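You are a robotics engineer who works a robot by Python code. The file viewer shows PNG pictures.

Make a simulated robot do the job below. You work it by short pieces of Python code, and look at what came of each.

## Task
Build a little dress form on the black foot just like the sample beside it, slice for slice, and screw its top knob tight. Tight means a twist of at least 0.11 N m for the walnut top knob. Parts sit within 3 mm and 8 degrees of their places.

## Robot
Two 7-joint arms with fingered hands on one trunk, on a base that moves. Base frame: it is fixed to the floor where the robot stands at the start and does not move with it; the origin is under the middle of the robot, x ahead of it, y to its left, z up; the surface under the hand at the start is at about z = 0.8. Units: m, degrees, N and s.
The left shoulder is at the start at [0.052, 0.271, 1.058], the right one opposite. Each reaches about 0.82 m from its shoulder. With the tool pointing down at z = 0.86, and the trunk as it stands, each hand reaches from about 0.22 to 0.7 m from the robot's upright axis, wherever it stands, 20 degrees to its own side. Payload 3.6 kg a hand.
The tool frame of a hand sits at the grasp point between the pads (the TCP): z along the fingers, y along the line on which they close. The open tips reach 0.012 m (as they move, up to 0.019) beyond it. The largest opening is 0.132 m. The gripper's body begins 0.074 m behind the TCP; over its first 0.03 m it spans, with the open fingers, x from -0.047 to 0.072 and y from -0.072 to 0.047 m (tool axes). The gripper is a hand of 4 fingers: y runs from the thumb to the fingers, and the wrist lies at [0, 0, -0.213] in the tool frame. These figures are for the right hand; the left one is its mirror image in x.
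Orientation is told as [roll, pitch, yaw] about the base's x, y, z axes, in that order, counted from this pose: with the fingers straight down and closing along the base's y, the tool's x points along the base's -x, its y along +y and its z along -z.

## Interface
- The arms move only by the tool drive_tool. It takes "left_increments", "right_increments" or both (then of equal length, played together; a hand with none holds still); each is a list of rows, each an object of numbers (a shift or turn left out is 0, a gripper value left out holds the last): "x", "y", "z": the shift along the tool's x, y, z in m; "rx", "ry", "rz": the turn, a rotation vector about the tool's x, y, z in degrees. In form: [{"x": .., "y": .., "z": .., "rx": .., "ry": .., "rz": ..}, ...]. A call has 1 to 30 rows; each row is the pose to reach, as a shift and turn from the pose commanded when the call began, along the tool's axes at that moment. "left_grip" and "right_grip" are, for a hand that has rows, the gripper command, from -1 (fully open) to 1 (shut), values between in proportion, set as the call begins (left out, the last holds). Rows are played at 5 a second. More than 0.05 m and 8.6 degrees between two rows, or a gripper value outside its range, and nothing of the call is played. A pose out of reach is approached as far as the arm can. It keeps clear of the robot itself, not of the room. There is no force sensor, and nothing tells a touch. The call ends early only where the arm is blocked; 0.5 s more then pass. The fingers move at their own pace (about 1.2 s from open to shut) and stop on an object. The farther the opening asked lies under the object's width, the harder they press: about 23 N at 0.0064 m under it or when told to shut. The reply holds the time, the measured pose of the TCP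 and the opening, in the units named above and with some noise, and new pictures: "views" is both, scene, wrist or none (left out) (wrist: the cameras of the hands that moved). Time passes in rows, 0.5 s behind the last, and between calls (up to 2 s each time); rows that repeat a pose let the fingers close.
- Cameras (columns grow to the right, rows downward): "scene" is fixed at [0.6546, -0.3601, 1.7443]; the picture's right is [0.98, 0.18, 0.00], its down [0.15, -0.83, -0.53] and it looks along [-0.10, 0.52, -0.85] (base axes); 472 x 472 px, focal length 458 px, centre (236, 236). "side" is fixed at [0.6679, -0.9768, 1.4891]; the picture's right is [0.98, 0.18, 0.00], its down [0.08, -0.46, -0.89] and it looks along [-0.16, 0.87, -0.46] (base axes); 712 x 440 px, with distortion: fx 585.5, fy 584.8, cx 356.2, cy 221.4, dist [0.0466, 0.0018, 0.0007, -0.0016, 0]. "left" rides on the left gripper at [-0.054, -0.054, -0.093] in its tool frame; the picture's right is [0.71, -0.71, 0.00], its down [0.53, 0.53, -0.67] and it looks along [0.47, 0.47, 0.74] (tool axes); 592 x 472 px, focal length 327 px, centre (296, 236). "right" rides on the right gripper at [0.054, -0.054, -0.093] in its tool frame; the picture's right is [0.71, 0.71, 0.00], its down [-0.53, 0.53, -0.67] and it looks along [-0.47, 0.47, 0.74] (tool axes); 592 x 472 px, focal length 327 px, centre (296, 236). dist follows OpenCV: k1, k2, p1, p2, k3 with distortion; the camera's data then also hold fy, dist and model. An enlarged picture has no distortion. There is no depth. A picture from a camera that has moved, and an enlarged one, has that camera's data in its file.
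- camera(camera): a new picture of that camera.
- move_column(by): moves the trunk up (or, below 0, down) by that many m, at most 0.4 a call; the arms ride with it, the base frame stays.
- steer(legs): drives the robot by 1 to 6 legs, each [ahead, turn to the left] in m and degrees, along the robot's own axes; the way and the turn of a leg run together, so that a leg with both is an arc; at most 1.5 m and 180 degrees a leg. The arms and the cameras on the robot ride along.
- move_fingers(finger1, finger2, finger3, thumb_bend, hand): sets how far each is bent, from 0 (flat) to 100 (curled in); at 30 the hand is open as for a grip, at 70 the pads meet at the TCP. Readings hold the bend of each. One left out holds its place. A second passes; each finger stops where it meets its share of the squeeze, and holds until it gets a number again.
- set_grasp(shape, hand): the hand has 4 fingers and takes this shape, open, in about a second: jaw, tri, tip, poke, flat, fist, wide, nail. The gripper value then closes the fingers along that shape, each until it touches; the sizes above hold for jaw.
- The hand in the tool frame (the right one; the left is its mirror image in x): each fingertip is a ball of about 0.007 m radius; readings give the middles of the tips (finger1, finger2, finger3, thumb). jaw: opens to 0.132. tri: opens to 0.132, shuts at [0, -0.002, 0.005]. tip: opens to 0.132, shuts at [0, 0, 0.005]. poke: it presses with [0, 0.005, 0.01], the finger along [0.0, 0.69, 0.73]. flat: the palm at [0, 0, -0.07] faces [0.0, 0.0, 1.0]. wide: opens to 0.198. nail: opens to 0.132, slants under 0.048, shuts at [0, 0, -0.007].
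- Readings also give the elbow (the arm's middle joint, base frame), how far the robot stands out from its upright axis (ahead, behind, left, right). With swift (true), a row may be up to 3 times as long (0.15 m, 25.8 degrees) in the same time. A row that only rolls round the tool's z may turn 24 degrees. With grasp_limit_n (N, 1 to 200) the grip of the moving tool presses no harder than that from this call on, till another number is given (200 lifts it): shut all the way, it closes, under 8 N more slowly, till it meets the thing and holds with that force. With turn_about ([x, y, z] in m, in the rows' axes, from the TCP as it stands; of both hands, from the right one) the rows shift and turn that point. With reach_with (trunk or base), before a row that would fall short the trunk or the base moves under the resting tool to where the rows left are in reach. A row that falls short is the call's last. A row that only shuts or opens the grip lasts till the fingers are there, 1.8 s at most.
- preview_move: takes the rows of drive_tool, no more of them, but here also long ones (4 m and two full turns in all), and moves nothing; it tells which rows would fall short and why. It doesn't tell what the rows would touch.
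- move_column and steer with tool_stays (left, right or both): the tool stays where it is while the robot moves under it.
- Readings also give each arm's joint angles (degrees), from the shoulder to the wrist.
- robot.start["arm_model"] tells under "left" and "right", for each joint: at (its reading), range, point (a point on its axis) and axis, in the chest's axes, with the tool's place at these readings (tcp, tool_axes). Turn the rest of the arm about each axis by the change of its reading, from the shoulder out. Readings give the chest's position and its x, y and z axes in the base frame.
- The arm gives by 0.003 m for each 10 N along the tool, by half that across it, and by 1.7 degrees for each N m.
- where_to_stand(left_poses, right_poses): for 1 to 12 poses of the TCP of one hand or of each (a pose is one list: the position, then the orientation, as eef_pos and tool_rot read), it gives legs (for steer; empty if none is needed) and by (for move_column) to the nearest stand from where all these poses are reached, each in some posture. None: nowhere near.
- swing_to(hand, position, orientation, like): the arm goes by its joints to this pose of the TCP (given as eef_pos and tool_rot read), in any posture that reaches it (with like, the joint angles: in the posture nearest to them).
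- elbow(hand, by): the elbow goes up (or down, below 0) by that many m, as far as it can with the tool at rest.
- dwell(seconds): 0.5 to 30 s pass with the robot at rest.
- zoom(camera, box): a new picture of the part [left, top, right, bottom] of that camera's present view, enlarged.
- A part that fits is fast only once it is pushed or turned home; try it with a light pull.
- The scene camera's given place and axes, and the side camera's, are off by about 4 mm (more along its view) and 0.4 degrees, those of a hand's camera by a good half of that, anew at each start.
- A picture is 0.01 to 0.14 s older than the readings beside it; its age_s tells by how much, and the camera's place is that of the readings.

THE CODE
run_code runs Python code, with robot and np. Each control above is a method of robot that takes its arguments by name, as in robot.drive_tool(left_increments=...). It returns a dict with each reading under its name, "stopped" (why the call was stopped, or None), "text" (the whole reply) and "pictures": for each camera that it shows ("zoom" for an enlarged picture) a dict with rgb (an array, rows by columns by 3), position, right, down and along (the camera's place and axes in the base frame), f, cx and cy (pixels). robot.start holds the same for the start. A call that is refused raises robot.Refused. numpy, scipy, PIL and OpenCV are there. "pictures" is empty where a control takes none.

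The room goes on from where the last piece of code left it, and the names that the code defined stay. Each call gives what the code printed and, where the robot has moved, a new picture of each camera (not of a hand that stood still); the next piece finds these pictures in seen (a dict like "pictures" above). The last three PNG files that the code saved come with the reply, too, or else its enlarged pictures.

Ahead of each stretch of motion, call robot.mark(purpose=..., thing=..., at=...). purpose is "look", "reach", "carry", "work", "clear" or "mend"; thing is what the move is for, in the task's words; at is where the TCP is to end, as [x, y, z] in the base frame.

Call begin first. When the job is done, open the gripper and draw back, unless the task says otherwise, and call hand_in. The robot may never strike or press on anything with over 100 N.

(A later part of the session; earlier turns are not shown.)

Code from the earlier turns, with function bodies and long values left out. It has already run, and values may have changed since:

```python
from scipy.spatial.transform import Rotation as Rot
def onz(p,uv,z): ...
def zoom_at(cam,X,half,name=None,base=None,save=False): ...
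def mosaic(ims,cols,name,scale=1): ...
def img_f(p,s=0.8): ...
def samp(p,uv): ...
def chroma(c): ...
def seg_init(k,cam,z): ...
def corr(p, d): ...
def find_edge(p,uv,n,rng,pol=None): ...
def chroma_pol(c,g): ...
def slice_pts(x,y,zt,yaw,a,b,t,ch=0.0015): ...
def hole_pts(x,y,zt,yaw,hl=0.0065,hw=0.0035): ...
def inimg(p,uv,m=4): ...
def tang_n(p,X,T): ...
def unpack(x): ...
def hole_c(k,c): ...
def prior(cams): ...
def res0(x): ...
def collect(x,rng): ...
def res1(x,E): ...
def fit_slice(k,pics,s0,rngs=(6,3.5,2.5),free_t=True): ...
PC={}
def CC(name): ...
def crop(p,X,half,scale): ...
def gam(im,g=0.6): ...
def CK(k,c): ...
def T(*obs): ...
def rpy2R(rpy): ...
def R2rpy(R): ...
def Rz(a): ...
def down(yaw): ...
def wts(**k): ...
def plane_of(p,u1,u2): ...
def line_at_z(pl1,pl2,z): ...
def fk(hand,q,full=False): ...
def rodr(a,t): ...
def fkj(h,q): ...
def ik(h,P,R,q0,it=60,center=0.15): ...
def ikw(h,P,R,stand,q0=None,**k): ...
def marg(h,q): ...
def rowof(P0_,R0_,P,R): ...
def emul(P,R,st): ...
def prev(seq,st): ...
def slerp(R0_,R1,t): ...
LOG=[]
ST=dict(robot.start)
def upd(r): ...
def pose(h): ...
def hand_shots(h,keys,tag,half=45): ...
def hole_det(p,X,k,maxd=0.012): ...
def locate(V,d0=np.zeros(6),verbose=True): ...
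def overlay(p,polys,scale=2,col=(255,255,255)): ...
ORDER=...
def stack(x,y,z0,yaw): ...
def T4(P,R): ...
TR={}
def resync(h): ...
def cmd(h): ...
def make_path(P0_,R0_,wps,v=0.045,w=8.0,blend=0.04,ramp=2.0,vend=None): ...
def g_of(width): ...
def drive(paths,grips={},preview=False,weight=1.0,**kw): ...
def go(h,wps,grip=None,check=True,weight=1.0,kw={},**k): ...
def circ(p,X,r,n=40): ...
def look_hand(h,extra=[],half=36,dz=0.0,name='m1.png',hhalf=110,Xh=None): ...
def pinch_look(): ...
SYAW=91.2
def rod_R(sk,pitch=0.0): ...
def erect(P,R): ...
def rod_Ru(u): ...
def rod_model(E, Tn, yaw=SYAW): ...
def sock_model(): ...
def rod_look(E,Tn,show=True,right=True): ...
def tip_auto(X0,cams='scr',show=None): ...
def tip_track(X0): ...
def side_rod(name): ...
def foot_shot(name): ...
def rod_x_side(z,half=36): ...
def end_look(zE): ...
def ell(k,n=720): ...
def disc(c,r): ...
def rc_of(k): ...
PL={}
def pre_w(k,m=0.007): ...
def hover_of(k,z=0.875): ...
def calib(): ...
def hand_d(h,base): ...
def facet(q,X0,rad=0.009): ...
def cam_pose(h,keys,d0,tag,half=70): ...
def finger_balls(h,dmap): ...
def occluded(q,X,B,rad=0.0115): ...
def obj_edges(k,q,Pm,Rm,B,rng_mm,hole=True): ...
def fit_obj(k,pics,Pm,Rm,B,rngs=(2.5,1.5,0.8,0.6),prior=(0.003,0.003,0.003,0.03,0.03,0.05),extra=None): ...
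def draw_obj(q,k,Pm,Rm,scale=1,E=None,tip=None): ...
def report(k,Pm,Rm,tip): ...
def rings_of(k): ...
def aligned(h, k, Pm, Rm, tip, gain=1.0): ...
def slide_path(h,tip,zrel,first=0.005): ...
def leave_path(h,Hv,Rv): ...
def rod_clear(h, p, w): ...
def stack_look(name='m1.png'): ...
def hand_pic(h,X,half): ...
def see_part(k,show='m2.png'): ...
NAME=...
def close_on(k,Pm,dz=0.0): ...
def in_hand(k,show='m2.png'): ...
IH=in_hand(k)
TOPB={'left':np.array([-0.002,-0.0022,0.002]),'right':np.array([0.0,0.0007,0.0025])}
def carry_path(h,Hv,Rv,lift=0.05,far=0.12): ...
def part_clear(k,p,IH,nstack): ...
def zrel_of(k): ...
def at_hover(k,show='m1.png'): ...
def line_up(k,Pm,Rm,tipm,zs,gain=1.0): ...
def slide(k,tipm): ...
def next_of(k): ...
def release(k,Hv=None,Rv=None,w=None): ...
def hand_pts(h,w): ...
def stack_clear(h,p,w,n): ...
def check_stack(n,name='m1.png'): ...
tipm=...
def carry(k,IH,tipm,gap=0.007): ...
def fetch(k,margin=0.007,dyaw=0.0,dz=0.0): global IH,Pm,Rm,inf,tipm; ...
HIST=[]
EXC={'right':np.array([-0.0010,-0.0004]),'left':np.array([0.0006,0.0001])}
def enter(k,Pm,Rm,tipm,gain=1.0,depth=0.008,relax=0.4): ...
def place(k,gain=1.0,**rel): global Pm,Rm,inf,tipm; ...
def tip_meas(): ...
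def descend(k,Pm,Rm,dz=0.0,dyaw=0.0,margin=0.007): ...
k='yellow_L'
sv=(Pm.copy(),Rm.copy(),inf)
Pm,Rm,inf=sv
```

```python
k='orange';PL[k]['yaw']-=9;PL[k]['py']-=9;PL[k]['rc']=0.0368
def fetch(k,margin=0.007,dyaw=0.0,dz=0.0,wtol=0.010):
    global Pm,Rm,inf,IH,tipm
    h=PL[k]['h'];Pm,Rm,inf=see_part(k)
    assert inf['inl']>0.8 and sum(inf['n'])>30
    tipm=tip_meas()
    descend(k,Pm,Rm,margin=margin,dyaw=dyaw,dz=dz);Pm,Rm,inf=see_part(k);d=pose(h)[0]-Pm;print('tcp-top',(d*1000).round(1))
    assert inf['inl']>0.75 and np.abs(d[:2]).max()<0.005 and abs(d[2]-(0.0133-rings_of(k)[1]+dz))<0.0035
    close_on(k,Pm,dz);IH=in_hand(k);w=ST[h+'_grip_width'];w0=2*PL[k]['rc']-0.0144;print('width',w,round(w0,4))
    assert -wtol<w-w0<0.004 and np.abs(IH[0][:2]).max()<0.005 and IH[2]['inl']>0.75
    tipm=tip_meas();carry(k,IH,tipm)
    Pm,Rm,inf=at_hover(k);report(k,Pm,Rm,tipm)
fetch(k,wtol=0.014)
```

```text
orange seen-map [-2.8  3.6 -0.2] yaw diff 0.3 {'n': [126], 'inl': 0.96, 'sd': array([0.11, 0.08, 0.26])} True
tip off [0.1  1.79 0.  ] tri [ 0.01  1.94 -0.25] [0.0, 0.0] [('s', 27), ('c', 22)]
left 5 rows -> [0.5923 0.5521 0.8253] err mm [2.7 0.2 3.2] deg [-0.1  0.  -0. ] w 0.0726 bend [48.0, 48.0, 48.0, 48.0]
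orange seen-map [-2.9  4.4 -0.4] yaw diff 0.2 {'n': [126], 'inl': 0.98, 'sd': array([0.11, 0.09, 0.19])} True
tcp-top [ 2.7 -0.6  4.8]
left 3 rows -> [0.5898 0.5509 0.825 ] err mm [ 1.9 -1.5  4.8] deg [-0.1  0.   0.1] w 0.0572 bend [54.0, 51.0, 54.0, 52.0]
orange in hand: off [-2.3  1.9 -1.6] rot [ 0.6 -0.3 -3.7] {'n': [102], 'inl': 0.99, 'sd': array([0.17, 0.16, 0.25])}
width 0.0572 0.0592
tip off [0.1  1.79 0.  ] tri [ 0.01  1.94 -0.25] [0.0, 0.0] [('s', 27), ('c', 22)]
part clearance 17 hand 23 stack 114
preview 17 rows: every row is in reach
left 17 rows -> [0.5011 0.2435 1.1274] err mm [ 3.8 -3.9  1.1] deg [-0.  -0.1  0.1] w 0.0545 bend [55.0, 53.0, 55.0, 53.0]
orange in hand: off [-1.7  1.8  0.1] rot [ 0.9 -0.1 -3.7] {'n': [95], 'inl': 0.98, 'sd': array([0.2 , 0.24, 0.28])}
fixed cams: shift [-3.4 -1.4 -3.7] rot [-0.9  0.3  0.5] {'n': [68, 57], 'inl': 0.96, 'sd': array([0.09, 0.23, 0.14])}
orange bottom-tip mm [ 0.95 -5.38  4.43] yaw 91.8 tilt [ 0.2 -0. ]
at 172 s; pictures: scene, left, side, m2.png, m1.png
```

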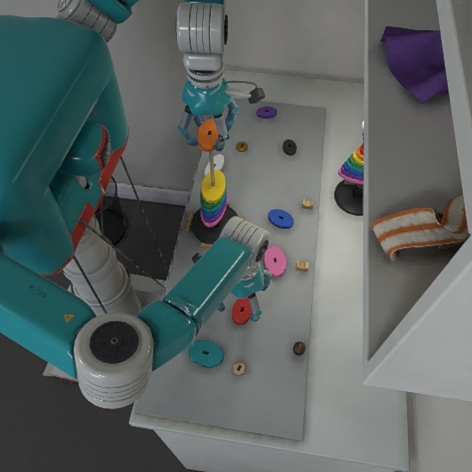

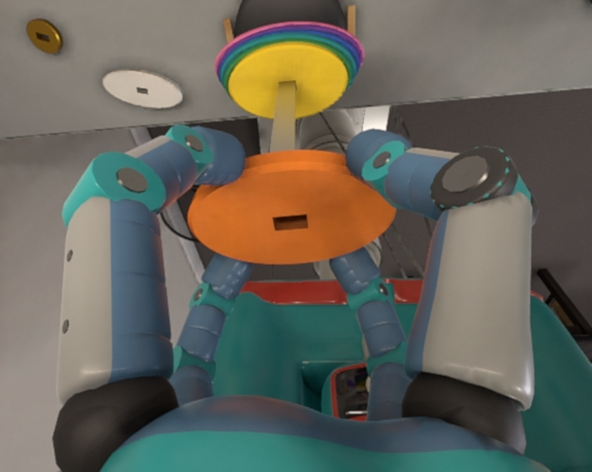

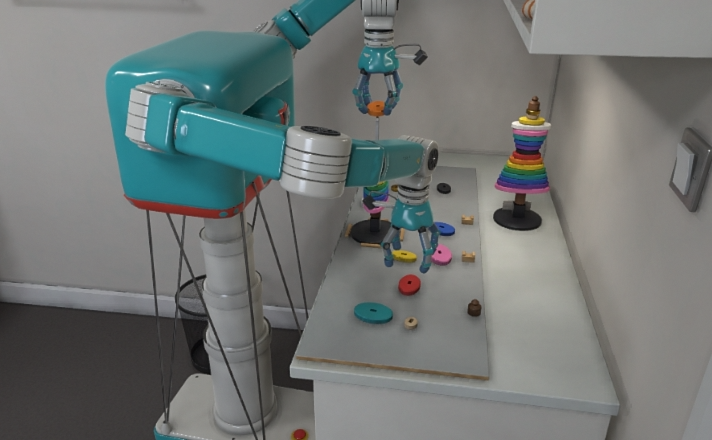

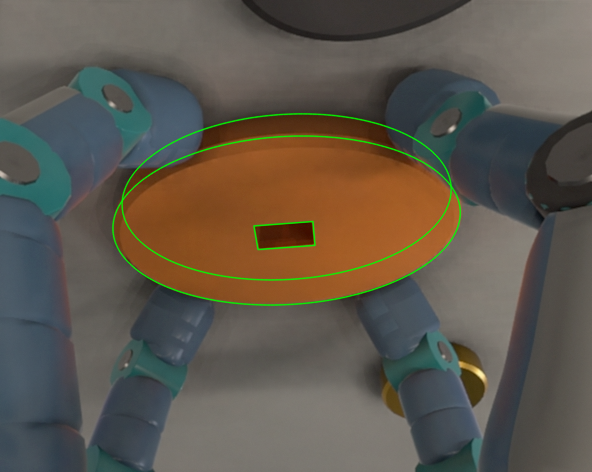

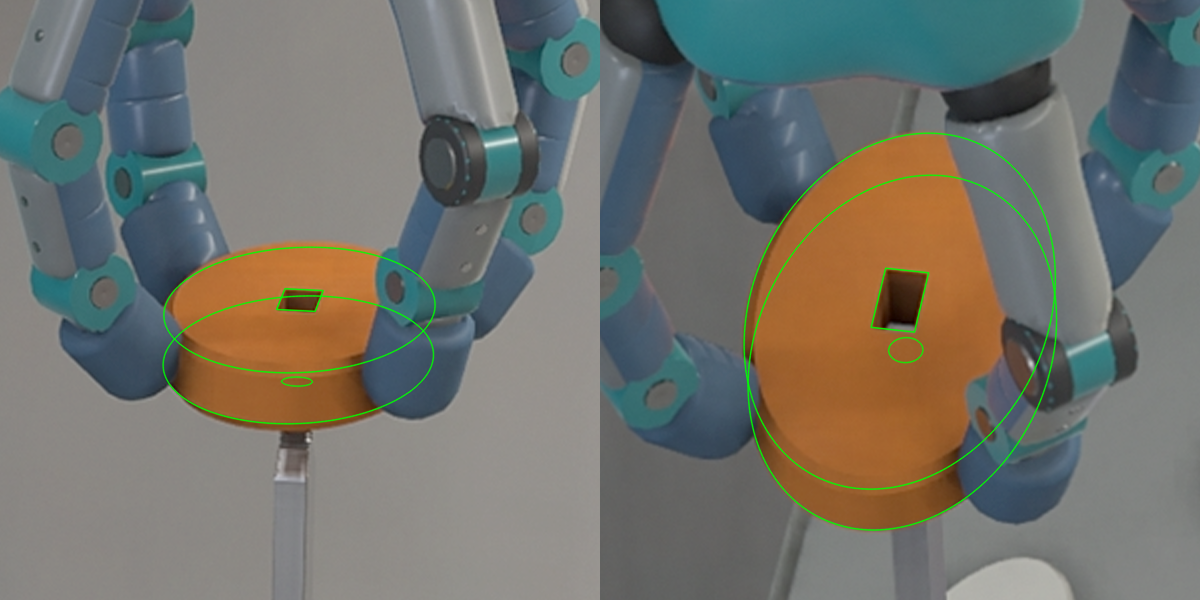

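```python
print(ST['left_joint angles'],ST['left_elbow'],ST['chest position'])
Pa,Ra,ax,gap=aligned('left',k,Pm,Rm,tipm,0.7);P,R=cmd('left');Pa[:2]=P[:2]+0.85*(Pa-P)[:2]
r=drive({'left':[((Pa+P)/2*[1,1,0]+[0,0,P[2]],Ra),(Pa*[1,1,0]+[0,0,P[2]-0.0005],Ra)]},weight=0.5)
Pm,Rm,inf=at_hover(k);report(k,Pm,Rm,tipm)
for l in LOG[-14:]: print(l['time_s'],l['chest position'],l['left_eef_pos'],l['left_joint angles'])
```

```text
[124.7, 49.2, -91.7, 112.3, -55.1, 77.1, 35.0] [0.4456, 0.5264, 1.3906] [0.1557, 0.1771, 1.1716]
left 2 rows -> [0.4979 0.2492 1.1262] err mm [-0.9 -0.3 -0.4] deg [0.3 0.  0.1] w 0.0545 bend [55.0, 53.0, 55.0, 53.0]
orange in hand: off [-1.6  1.8 -0.1] rot [ 1.  -0.1 -3.9] {'n': [95], 'inl': 1.0, 'sd': array([0.21, 0.16, 0.3 ])}
fixed cams: shift [-2.1 -1.5 -3.1] rot [-0.9  0.5  0.9] {'n': [69, 61], 'inl': 0.98, 'sd': array([0.09, 0.23, 0.14])}
orange bottom-tip mm [-0.79  0.35  3.75] yaw 91.6 tilt [ 0.2 -0. ]
142.5 [0.1554, 0.1764, 1.1721] [0.5919, 0.5517, 0.8804] [89.4, 78.7, -111.7, 106.5, -83.7, 55.9, 2.7]
144.2 [0.1554, 0.1765, 1.1721] [0.5918, 0.5517, 0.8803] [89.4, 78.7, -111.7, 106.5, -83.7, 55.9, 2.7]
146.2 [0.1554, 0.1765, 1.1719] [0.5918, 0.5517, 0.8804] [89.4, 78.7, -111.7, 106.5, -83.7, 55.9, 2.7]
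151.1 [0.1558, 0.1768, 1.1713] [0.5919, 0.5517, 0.8804] [89.5, 78.9, -111.7, 106.6, -83.6, 56.0, 2.7]
152.5 [0.1554, 0.1764, 1.1732] [0.5914, 0.5519, 0.8803] [89.3, 78.6, -111.7, 106.5, -83.7, 55.8, 2.7]
153.6 [0.1555, 0.1764, 1.1731] [0.5915, 0.5519, 0.8804] [89.3, 78.7, -111.7, 106.5, -83.7, 55.8, 2.7]
157.9 [0.1558, 0.1772, 1.1737] [0.5916, 0.5519, 0.8805] [89.5, 78.8, -111.7, 106.6, -83.6, 56.0, 2.7]
159.6 [0.1558, 0.1771, 1.1737] [0.5916, 0.5519, 0.8805] [89.5, 78.8, -111.7, 106.6, -83.6, 56.0, 2.7]
161.7 [0.1558, 0.1772, 1.1735] [0.5916, 0.552, 0.8806] [89.5, 78.9, -111.7, 106.6, -83.6, 56.0, 2.7]
165.9 [0.1561, 0.1776, 1.1741] [0.5916, 0.5519, 0.8804] [89.4, 78.7, -111.7, 106.6, -83.7, 55.9, 2.7]
167.3 [0.1561, 0.1776, 1.1741] [0.5923, 0.5521, 0.8253] [82.5, 73.6, -112.2, 102.2, -87.6, 50.1, -4.6]
168.4 [0.1562, 0.1776, 1.1741] [0.5898, 0.5509, 0.825] [82.3, 73.8, -112.3, 102.6, -88.1, 49.7, -4.2]
172.2 [0.1557, 0.1771, 1.1716] [0.5011, 0.2435, 1.1274] [124.7, 49.2, -91.7, 112.3, -55.1, 77.1, 35.0]
173.1 [0.1557, 0.177, 1.1716] [0.4979, 0.2492, 1.1262] [124.5, 50.4, -91.7, 113.5, -55.3, 77.1, 34.7]
at 173 s; pictures: scene, left, side, m1.png
```

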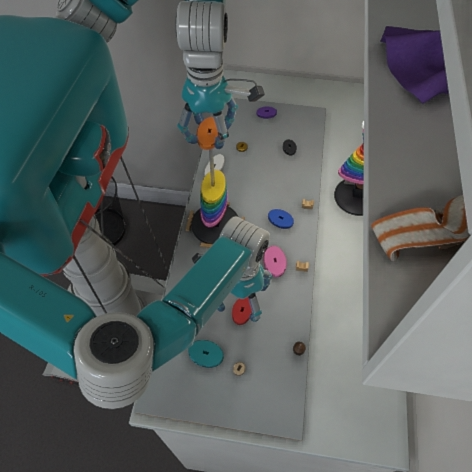

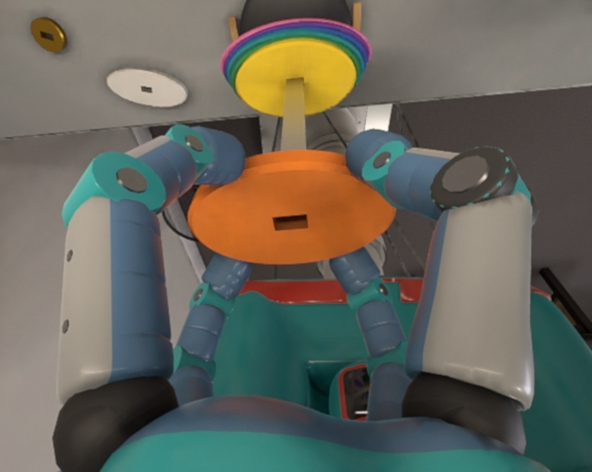

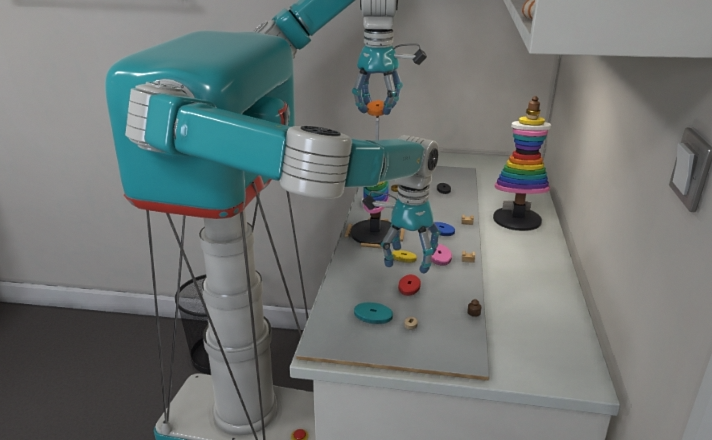

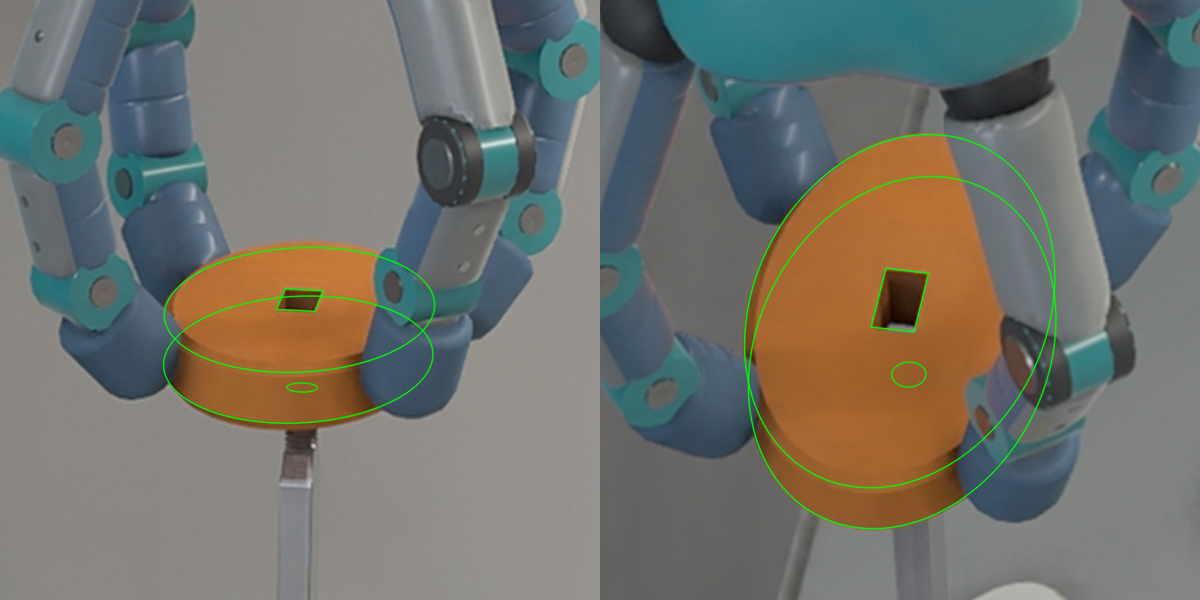

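```python
import inspect
_mp=make_path
def make_path(P0_,R0_,wps,v=0.045,w=8.0,blend=0.04,ramp=2.0,rend=None):
    dense=_mp(P0_,R0_,wps,v=v/20,w=w/20,blend=blend,ramp=0);L=len(dense)/20
    rend=rend or (5.0 if L>5 else 3.0)
    n=int(np.ceil(L+ramp/2+rend/2));tt=np.linspace(0,n,n*20+1)
    vel=np.minimum(np.minimum(1,tt/ramp),0.5-0.5*np.cos(np.pi*np.minimum(1,(n-tt)/rend)))
    c=np.r_[0,np.cumsum((vel[1:]+vel[:-1])/2)];c=c/c[-1]*len(dense);dense=[(np.array(P0_),R0_)]+dense;out=[]
    for x_ in c[20::20]:
        i=min(int(x_),len(dense)-2);f=x_-i;out.append((dense[i][0]*(1-f)+dense[i+1][0]*f,slerp(dense[i][1],dense[i+1][1],f)))
    return out
def place(k,gain=1.0,**rel):
    global Pm,Rm,inf,tipm
    h=PL[k]['h'];t=rings_of(k)[1];off=Pm-Rm[:,2]*t-tipm
    assert inf['inl']>0.8 and np.abs(off[:2]).max()<0.0042 and off[2]>0.003
    enter(k,Pm,Rm,tipm,gain=gain)
    Pm,Rm,inf=at_hover(k,'m2.png');bot=report(k,Pm,Rm,tipm);HIST.append((k,h,(off*1000).round(1),((bot-tipm)*1000).round(1)))
    TOPB[h]-=0.6*inf['shift'];EXC[h]+=0.2*(bot-tipm)[:2]
    assert bot[2]-tipm[2]<-0.0055 and np.degrees(np.abs(Rm[:2,2]).max())<3.5,'not entered'
    assert slide(k,tipm)
    if rel.get('stay'): return
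    release(k,**rel);tipm=tip_meas();check_stack(ORDER.index(k)+1)
def carry(k,IH,tipm,gap=0.008):
    h=PL[k]['h'];t=rings_of(k)[1];Rv=down(PL[k]['py']);Ro=Rv@IH[1]
    dy=(SYAW-np.degrees(np.arctan2(Ro[1,0],Ro[0,0]))+90)%180-90;Rv=Rz(dy)@Rv
    lat=IH[0].copy();lat[2]=0.5*(lat[2]+0.0133-t)
    Hv=tipm+[0,0,gap]+TOPB[h]-Rv@(lat+[0,0,t])
    p=carry_path(h,Hv+[0,0,0.011],Rv,far=PC[k][4]+0.05)
    p=p[:-3]+[(a-[0,0,z],b) for (a,b),z in zip(p[-3:],(0.001,0.004,0.008))]+[(Hv,Rv)]
    c=part_clear(k,p[:-3],IH,ORDER.index(k));rc=rod_clear(h,p[:-6],2*PL[k]['rc']-0.0144);sc=stack_clear(h,p[:-4],2*PL[k]['rc']-0.0144,ORDER.index(k));print('part clearance',c,'hand',rc,'stack',sc)
    if c<8 or rc<2 or sc<5 or 'every row' not in drive({h:p},preview=True): raise RuntimeError('path')
    robot.mark(purpose='carry',thing=NAME[k]+' onto the rod',at=list(map(float,np.r_[Hv[:2],zrel_of(k)])))
    return drive({h:p})
EXC['left'][:]=[0.0002,0.0];print(TOPB,EXC)
place(k);print(TOPB)
```

```text
{'left': array([-0.0048, -0.0008,  0.0002]), 'right': array([-0.0011,  0.0011,  0.0026])} {'right': array([ 0.0001, -0.    ]), 'left': array([0.0002, 0.    ])}
enter shift [ 0.3 -0.4 -3.7]
left 5 rows -> [0.4979 0.248  1.1146] err mm [-0.9 -1.  -0.1] deg [0.  0.1 0.1] w 0.0543 bend [55.0, 53.0, 55.0, 53.0]
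orange in hand: off [-1.6  1.7 -0.2] rot [ 1.5 -0.3 -4.1] {'n': [94], 'inl': 0.99, 'sd': array([0.2 , 0.22, 0.27])}
fixed cams: shift [-2.  -1.  -2.8] rot [-1.3  0.4  1.1] {'n': [68, 59], 'inl': 1.0, 'sd': array([0.09, 0.2 , 0.13])}
orange bottom-tip mm [-0.72 -0.69 -7.7 ] yaw 91.3 tilt [-0.1  0.4]
left 8 rows -> [0.4995 0.247  1.0469] err mm [ 0.9 -0.2 -1.1] deg [0.1 0.2 0.2] w 0.0543 bend [55.0, 53.0, 55.0, 53.0]
orange in hand: off [-1.6 -1.1  0.4] rot [ 10.   -2.1 -13.1] {'n': [75], 'inl': 0.84, 'sd': array([0.19, 0.12, 0.3 ])}
slide ok True -1.1 -0.3
rod clearance 21 stack 123
preview 18 rows: every row is in reach
left 18 rows -> [0.6503 0.5315 0.8865] err mm [-1.3  1.2  1.5] deg [ 0.4 -0.1  0.3] w 0.0748 bend [47.0, 47.0, 47.0, 47.0]
tip off [1.   0.04 0.  ] tri [ 1.02  0.14 -0.12] [0.1, 0.1] [('s', 26), ('c', 19)]
top of stack orange off [ 0.3 -2.5  2.3] yaw -0.6 tilt [-0.4  0.3] inl 0.91
{'left': array([-0.0036, -0.0002,  0.0019]), 'right': array([-0.0011,  0.0011,  0.0026])}
at 181 s; pictures: scene, left, side, m2.png, m1.png
```

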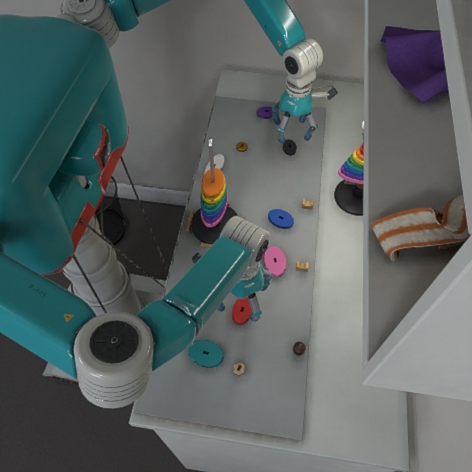

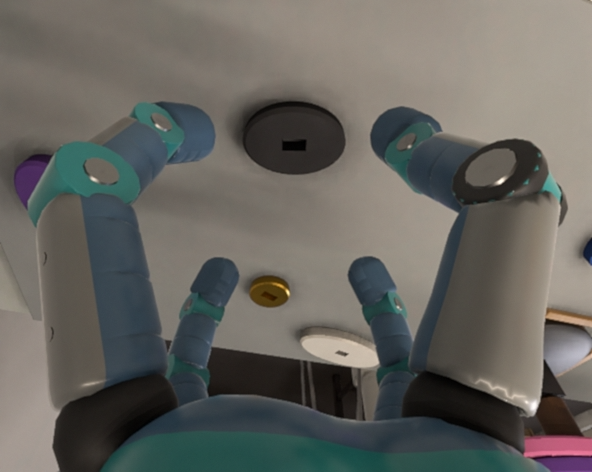

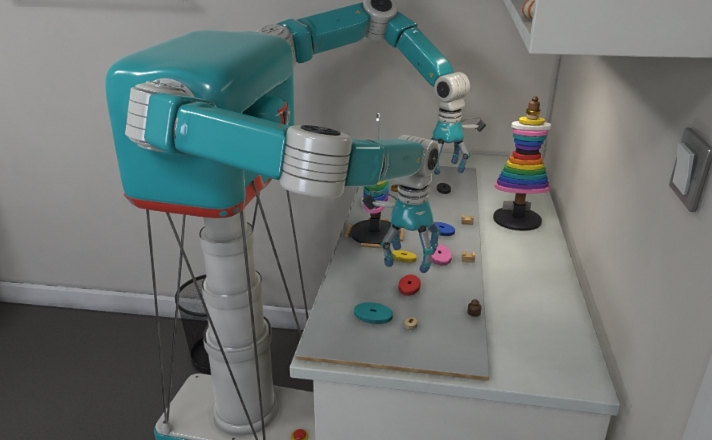

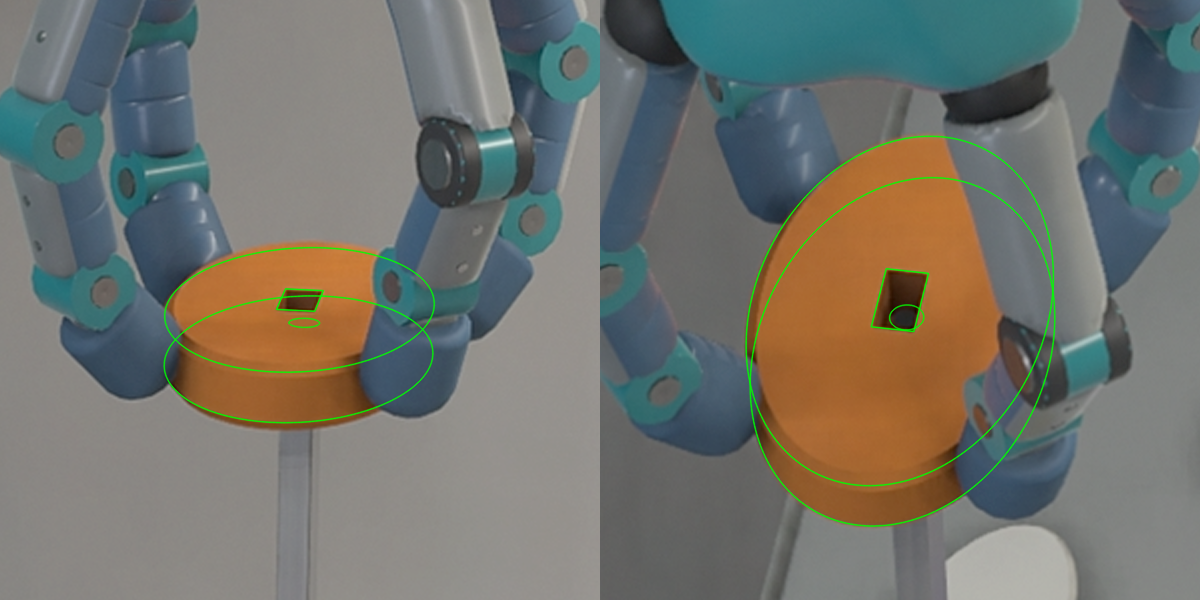

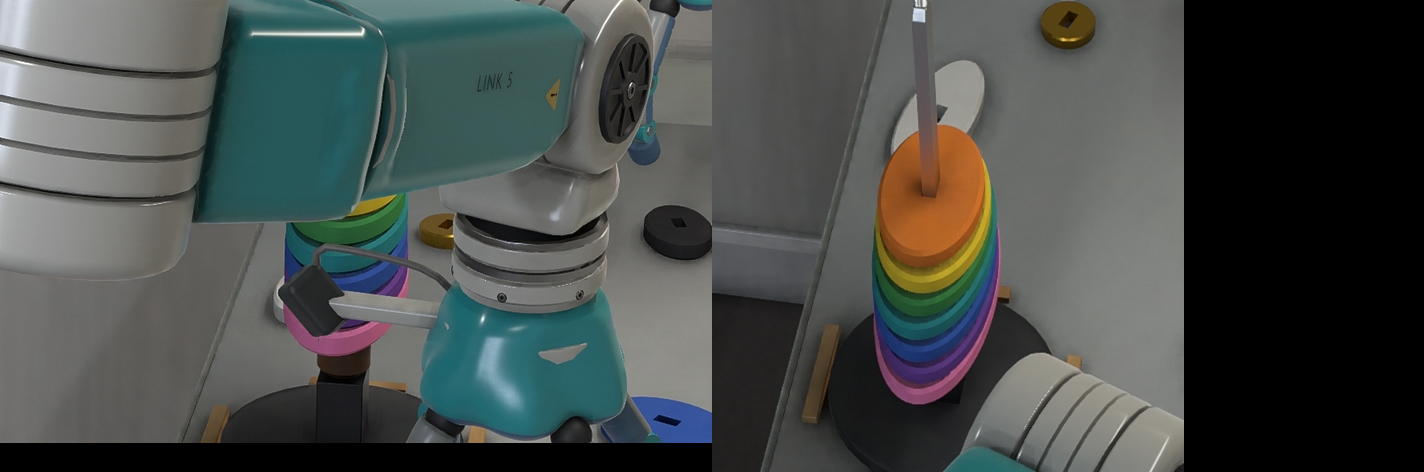

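```python
k='red';fetch(k)
sv=(Pm.copy(),Rm.copy(),inf);check_stack(7,'m3.png');Pm,Rm,inf=sv
```

```text
red seen-map [-1.5 -0.1 -0.9] yaw diff -0.2 {'n': [126], 'inl': 1.0, 'sd': array([0.11, 0.06, 0.25])} True
tip off [1.03 0.29 0.  ] tri [ 1.    0.49 -0.24] [0.1, 0.1] [('s', 26), ('c', 18)]
right 6 rows -> [0.6048 0.034  0.8226] err mm [3.1 0.9 1.3] deg [ 0.1 -0.2 -0.1] w 0.0652 bend [50.0, 50.0, 50.0, 50.0]
red seen-map [-1.1 -0.5 -0.3] yaw diff -0.1 {'n': [119], 'inl': 1.0, 'sd': array([0.13, 0.07, 0.18])} True
tcp-top [2.8 1.4 1.8]
right 3 rows -> [0.6019 0.0329 0.8225] err mm [1.8 0.7 1.3] deg [ 0.2 -0.2 -0.1] w 0.0456 bend [55.0, 54.0, 54.0, 57.0]
red in hand: off [ 0.6  1.2 -0.3] rot [-0.4  0.1  0.1] {'n': [98], 'inl': 0.98, 'sd': array([0.18, 0.16, 0.25])}
width 0.0456 0.0516
tip not seen, keeping [1.03 0.29 0.  ] [('s', 26)]
part clearance 22 hand 47 stack 78
preview 15 rows: every row is in reach
right 15 rows -> [0.5024 0.2484 1.1294] err mm [ 3.2  0.  -0.5] deg [ 0.1  0.2 -0.2] w 0.048 bend [56.0, 55.0, 56.0, 56.0]
red in hand: off [1.5 1.7 0.2] rot [0.1 0.9 0.8] {'n': [93], 'inl': 0.92, 'sd': array([0.2 , 0.14, 0.27])}
fixed cams: shift [-0.3  0.9  1.2] rot [-1.4 -0.6 -0.1] {'n': [73, 68], 'inl': 0.99, 'sd': array([0.09, 0.23, 0.13])}
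red bottom-tip mm [3.9  1.07 9.07] yaw 91.7 tilt [0.4 1.2]
top of stack orange off [-0.1 -0.7 -0.2] yaw -1.1 tilt [0.7 0. ] inl 0.95
at 187 s; pictures: scene, right, side, m2.png, m1.png, m3.png
```

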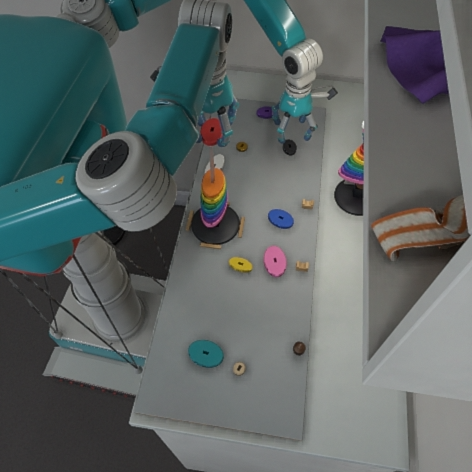

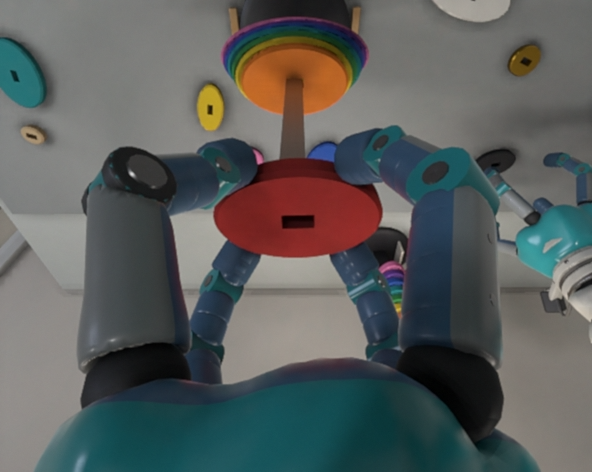

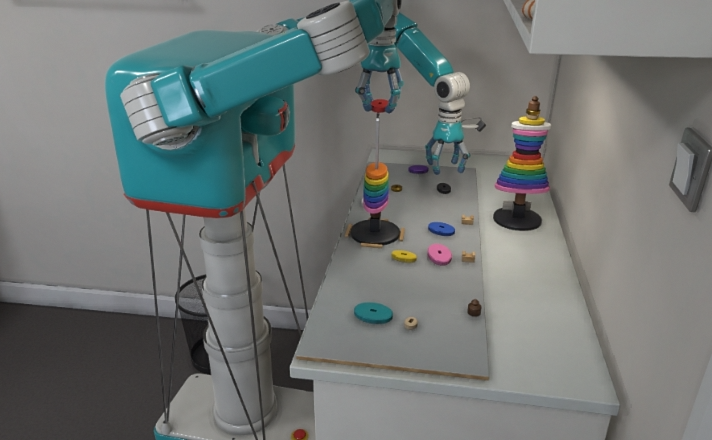

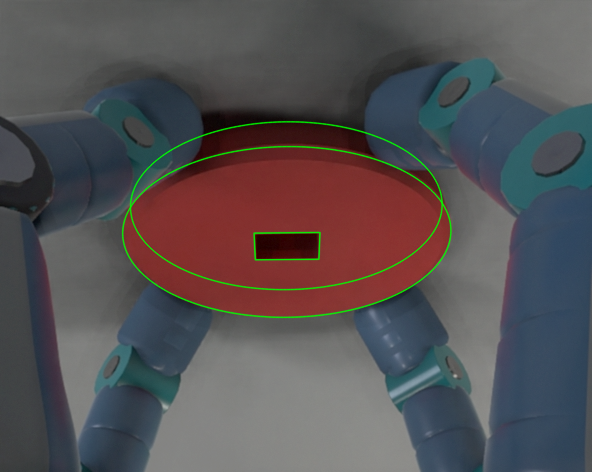

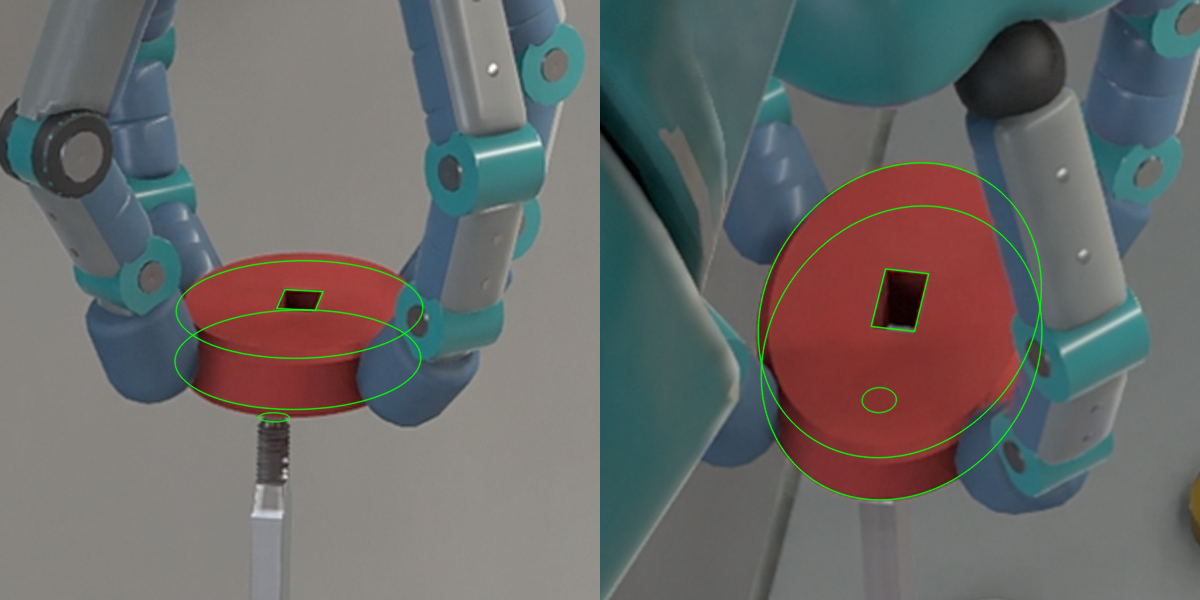

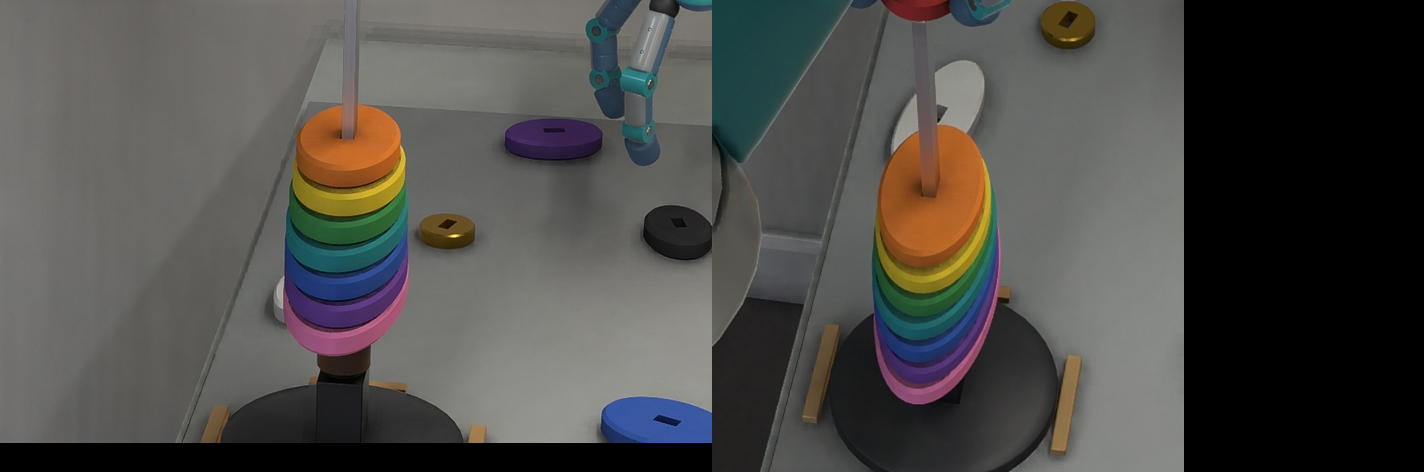

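```python
def cmd(h,detail=False):
    t=TR[h];ob=[];last=None
    for D,M,w in t['obs']:
        if w>0 and (last is None or np.abs(D-last).max()>1e-9): ob.append((D,M,w))
        last=D
    ws=np.array([(0.7 if w<1 else 1)*0.96**(len(ob)-1-i) for i,(D,M,w) in enumerate(ob)])
    Rc0=Rot.from_matrix([M[:3,:3]@D[:3,:3].T for D,M,w in ob]).mean(weights=ws).as_matrix()
    # refine the frame's turn with the positions too
    def f(x):
        Rr=Rot.from_rotvec(x[3:]).as_matrix()@Rc0
        return np.concatenate([np.sqrt(w_)*np.r_[(M[:3,3]-x[:3]-Rr@D[:3,3])/0.0015,Rot.from_matrix(M[:3,:3]@(Rr@D[:3,:3]).T).as_rotvec()/0.003] for (D,M,w),w_ in zip(ob,ws)])
    key=(len(t['obs']),t['D'].tobytes())
    if t.get('key')!=key:
        x0=np.r_[ob[0][1][:3,3]-Rc0@ob[0][0][:3,3],0,0,0];J=np.array([(f(x0+1e-4*e)-f(x0))/1e-4 for e in np.eye(6)]).T
        x=x0-np.linalg.lstsq(J,f(x0),rcond=None)[0];Rr=Rot.from_rotvec(x[3:]).as_matrix()@Rc0
        res=np.array([M[:3,3]-x[:3]-Rr@D[:3,3] for D,M,w in ob]);near=ws*np.array([np.exp(-(np.linalg.norm(t['D'][:3,3]-D[:3,3])/0.12)**2) for D,M,w in ob])
        t['key']=key;t['val']=(x[:3]+Rr@t['D'][:3,3]+(res*near[:,None]).sum(0)/(near.sum()+2.0),Rr@t['D'][:3,:3]);t['res']=(res,np.array([M[:3,3] for D,M,w in ob]))
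    return t['res'] if detail else (t['val'][0].copy(),t['val'][1].copy())
for h in('right','left'):
    res,ps=cmd(h,True);print(h,'cmd',cmd(h)[0],'reading',pose(h)[0])
    for a,b in list(zip(ps,res))[-24:]: print('  ',a.round(3),(b*1000).round(1))
```

```text
right cmd [0.5028 0.2483 1.1301] reading [0.5024 0.2484 1.1294]
   [0.499 0.251 1.113] [ 0.3  1.9 -1. ]
   [0.498 0.248 1.047] [-0.9 -0.2  0.1]
   [0.493 0.038 0.886] [-0.1 -1.7 -0.2]
   [0.492 0.041 0.822] [-0.5  2.   1.3]
   [0.491 0.039 0.821] [-0.9  1.1  0. ]
   [0.503 0.251 1.127] [ 2.1  0.7 -1. ]
   [0.498 0.248 1.113] [-0.4 -0.8 -0.9]
   [0.497 0.249 1.046] [-0.6  0.3 -0.5]
   [0.686 0.055 0.885] [-1.  -0.5 -0.5]
   [0.689 0.054 0.822] [ 1.5 -1.3  0.9]
   [0.687 0.054 0.821] [ 0.5 -1.3  0.3]
   [0.498 0.246 1.129] [ 1.4 -1.9  0. ]
   [0.5   0.249 1.113] [ 1.6  0.7 -0.2]
   [0.499 0.249 1.045] [ 0.3  0.8 -0.7]
   [ 0.693 -0.126  0.886] [-0.7  0.8  0.7]
   [ 0.692 -0.128  0.822] [-0.2  1.1  1.3]
   [ 0.694 -0.13   0.822] [0.6 0.7 1.8]
   [0.498 0.247 1.128] [ 0.5 -0.4  0. ]
   [0.498 0.247 1.114] [ 1.  -1.8  0.9]
   [0.497 0.247 1.045] [-0.8  0.2 -0.6]
   [0.6   0.034 0.884] [-3.1 -0.1 -0.9]
   [0.605 0.034 0.823] [0.  0.3 0.8]
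   [0.602 0.033 0.822] [-0.6  0.2  1.2]
   [0.502 0.248 1.129] [ 0.   0.  -1.1]
left cmd [0.6512 0.5313 0.8863] reading [0.6503 0.5312 0.8866]
   [0.689 0.593 0.84 ] [ 1.6 -0.8  0.8]
   [0.496 0.249 1.151] [-1.  -0.8  0.7]
   [0.494 0.248 1.134] [-1.6  0.1  1. ]
   [0.498 0.247 1.048] [0.2 0.  0.5]
   [0.598 0.424 0.884] [ 0.6 -2.  -0.3]
   [0.593 0.425 0.822] [-0.5 -0.8  0.5]
   [0.594 0.426 0.822] [-0.6  0.6  0.7]
   [0.501 0.249 1.128] [-0.1  0.2  0.1]
   [0.501 0.25  1.112] [ 2.1 -0.  -1.7]
   [0.5   0.248 1.048] [ 1.1 -1.5  0.2]
   [0.48  0.611 0.884] [-3.3 -1.  -1.4]
   [0.482 0.615 0.822] [-0.5  0.1 -0.8]
   [0.481 0.614 0.822] [ 0.2 -1.2 -0.1]
   [0.502 0.248 1.133] [-0.6 -1.3  3. ]
   [0.5   0.251 1.112] [1.  1.2 0.8]
   [0.5   0.249 1.048] [ 0.6 -0.   1.6]
   [0.593 0.553 0.882] [-1.   3.3 -2. ]
   [0.592 0.552 0.825] [0.6 2.2 0.3]
   [0.59  0.551 0.825] [0.3 0.5 2.4]
   [0.501 0.244 1.127] [ 1.6 -1.2 -0.3]
   [0.498 0.249 1.126] [-0.8 -0.1 -1. ]
   [0.498 0.248 1.115] [-1.  -0.9 -0.9]
   [0.5   0.247 1.047] [ 0.7 -0.3 -1.9]
   [0.65  0.532 0.886] [-1.   0.8  0.2]
at 187 s; pictures: none, as the robot has not moved
```

```python
import inspect
print(k, pose('right'), cmd('right'))
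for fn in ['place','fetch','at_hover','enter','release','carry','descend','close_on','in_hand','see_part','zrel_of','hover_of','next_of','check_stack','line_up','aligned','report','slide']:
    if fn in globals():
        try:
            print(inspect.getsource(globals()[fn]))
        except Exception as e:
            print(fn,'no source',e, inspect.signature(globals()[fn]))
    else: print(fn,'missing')
```

```text
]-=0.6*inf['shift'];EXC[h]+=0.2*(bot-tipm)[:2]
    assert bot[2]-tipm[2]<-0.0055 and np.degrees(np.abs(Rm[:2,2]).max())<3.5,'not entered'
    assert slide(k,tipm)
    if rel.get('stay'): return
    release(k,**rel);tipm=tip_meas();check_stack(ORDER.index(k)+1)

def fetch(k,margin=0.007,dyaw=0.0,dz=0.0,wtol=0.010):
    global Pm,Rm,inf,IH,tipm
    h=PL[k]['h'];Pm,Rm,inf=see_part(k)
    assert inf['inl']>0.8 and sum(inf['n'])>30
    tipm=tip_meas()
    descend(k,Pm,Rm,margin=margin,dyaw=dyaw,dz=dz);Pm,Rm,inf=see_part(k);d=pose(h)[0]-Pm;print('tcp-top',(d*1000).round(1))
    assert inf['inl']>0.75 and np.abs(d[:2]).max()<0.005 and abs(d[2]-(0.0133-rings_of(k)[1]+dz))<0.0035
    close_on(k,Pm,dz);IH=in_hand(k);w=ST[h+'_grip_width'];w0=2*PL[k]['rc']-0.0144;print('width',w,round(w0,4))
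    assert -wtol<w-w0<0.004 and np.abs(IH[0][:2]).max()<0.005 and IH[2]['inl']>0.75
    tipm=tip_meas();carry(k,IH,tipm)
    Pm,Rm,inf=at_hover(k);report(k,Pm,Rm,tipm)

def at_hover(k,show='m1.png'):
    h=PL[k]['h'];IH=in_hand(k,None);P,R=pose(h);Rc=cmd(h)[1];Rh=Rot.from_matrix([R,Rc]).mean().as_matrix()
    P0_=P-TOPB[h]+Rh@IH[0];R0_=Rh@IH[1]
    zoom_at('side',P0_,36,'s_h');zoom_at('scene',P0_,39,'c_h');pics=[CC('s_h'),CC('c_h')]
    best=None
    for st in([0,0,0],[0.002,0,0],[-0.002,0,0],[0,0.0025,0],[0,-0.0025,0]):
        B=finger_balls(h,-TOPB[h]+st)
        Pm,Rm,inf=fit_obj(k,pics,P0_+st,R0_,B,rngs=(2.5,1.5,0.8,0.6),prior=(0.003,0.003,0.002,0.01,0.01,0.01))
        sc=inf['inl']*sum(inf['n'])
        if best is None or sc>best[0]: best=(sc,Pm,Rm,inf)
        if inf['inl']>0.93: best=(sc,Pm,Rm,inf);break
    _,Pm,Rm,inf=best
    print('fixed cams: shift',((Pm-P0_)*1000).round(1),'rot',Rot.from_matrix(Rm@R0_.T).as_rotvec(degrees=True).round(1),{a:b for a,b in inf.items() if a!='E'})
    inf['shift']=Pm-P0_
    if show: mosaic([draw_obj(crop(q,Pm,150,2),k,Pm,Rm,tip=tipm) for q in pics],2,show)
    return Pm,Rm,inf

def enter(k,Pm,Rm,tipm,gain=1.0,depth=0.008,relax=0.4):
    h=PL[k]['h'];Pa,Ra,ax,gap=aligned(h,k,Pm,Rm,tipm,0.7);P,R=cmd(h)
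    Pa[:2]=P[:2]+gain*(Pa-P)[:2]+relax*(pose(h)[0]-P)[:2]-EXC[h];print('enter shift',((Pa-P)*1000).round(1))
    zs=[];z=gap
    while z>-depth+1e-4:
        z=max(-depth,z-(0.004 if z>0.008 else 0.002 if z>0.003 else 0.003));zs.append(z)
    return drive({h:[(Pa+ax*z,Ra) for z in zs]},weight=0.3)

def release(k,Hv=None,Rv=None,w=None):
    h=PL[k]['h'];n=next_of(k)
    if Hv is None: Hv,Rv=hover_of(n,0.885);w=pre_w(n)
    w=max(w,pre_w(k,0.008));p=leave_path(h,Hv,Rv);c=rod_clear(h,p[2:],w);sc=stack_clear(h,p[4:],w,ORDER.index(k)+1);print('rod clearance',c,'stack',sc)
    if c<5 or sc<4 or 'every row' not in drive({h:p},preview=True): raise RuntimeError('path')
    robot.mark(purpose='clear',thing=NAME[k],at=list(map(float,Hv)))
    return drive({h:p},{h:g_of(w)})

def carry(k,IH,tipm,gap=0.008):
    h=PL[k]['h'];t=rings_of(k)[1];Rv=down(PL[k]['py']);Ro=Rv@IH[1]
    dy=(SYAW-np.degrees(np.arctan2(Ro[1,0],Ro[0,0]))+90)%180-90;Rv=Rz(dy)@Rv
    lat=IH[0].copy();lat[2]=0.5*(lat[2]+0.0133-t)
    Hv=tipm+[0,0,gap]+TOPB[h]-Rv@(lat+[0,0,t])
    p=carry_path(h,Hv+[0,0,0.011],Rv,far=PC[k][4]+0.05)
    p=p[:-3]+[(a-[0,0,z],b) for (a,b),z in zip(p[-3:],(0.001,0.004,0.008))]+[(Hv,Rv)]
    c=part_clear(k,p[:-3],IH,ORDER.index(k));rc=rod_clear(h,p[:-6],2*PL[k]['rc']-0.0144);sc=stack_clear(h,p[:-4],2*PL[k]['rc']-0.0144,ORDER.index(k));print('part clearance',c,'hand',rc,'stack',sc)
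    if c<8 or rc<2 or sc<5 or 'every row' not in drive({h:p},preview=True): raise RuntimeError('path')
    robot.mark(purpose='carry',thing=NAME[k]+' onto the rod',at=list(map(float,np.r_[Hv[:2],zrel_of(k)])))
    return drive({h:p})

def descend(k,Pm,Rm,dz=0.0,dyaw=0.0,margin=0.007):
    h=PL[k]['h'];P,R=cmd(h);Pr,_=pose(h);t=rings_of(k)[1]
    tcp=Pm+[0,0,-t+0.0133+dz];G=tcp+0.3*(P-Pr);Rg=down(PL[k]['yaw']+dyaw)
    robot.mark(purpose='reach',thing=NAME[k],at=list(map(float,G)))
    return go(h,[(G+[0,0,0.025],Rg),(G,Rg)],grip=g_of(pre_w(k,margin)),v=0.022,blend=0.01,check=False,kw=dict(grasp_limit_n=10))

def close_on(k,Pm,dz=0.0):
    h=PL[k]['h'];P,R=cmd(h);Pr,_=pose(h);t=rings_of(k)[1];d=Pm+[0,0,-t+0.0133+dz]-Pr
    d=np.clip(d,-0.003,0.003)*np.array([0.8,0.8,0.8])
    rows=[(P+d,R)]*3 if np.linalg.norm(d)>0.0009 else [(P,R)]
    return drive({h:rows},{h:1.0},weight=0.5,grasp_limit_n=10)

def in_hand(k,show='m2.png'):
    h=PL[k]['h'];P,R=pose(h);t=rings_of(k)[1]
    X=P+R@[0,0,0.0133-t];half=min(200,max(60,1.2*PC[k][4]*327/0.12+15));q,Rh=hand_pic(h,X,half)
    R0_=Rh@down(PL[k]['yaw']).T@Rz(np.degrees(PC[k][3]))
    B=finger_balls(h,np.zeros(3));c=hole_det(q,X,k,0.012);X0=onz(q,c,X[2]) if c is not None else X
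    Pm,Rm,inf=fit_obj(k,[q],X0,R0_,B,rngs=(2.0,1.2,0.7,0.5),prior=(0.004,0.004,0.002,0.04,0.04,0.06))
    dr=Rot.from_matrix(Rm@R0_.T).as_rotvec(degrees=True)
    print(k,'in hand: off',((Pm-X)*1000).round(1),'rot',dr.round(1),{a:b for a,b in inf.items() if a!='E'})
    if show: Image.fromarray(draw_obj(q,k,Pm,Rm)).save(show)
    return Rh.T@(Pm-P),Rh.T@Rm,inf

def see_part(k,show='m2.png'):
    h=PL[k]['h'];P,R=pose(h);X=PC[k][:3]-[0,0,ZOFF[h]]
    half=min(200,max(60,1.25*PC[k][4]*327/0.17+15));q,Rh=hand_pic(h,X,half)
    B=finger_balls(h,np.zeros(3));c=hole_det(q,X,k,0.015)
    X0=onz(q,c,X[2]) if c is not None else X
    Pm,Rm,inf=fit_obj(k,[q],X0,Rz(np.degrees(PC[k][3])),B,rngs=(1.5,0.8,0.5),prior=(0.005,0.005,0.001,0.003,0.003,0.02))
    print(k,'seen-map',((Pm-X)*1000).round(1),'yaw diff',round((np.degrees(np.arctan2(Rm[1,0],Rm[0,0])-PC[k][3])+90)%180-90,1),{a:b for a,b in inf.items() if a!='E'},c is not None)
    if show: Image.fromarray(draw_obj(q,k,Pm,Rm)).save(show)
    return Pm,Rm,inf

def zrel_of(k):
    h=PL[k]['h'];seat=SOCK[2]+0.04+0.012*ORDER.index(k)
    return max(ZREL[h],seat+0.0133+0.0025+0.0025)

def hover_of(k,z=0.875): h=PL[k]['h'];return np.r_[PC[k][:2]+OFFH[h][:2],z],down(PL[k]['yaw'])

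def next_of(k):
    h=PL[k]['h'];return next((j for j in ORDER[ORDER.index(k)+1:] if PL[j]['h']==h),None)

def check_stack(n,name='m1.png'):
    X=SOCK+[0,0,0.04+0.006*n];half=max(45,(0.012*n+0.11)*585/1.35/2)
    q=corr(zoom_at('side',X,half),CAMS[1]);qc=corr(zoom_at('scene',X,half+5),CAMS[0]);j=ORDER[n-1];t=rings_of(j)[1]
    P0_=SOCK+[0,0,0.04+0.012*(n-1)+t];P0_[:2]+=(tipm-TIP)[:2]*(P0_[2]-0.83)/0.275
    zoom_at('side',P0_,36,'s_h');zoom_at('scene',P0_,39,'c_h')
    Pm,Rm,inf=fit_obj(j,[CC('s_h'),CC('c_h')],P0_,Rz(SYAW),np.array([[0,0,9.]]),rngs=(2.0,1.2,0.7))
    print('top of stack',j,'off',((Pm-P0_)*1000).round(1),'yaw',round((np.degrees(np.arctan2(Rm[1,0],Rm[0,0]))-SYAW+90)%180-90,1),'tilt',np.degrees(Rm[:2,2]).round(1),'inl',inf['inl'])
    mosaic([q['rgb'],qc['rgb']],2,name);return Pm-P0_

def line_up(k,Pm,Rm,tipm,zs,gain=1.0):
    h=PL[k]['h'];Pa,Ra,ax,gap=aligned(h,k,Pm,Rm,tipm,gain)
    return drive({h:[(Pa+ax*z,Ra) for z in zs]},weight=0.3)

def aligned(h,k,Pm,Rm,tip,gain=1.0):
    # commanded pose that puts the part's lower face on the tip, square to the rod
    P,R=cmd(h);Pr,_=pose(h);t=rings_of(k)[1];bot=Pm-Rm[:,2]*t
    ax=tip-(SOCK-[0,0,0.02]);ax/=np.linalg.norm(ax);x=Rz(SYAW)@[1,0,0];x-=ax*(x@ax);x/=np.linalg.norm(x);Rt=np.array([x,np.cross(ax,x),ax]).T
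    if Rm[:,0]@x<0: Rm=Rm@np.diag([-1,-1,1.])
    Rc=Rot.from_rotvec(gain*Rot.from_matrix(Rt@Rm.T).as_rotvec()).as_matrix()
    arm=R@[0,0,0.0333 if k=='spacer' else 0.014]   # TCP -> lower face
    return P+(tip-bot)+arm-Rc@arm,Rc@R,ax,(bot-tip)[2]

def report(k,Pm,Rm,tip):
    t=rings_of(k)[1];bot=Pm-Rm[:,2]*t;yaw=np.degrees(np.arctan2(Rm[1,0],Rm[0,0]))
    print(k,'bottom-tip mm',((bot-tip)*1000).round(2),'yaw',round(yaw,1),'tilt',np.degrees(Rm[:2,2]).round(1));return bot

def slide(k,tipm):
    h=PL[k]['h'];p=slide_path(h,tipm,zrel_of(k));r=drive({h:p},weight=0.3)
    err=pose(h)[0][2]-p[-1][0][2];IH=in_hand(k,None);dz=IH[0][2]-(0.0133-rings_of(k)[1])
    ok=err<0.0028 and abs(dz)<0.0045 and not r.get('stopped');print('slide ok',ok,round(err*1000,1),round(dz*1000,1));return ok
at 187 s; pictures: none, as the robot has not moved
```

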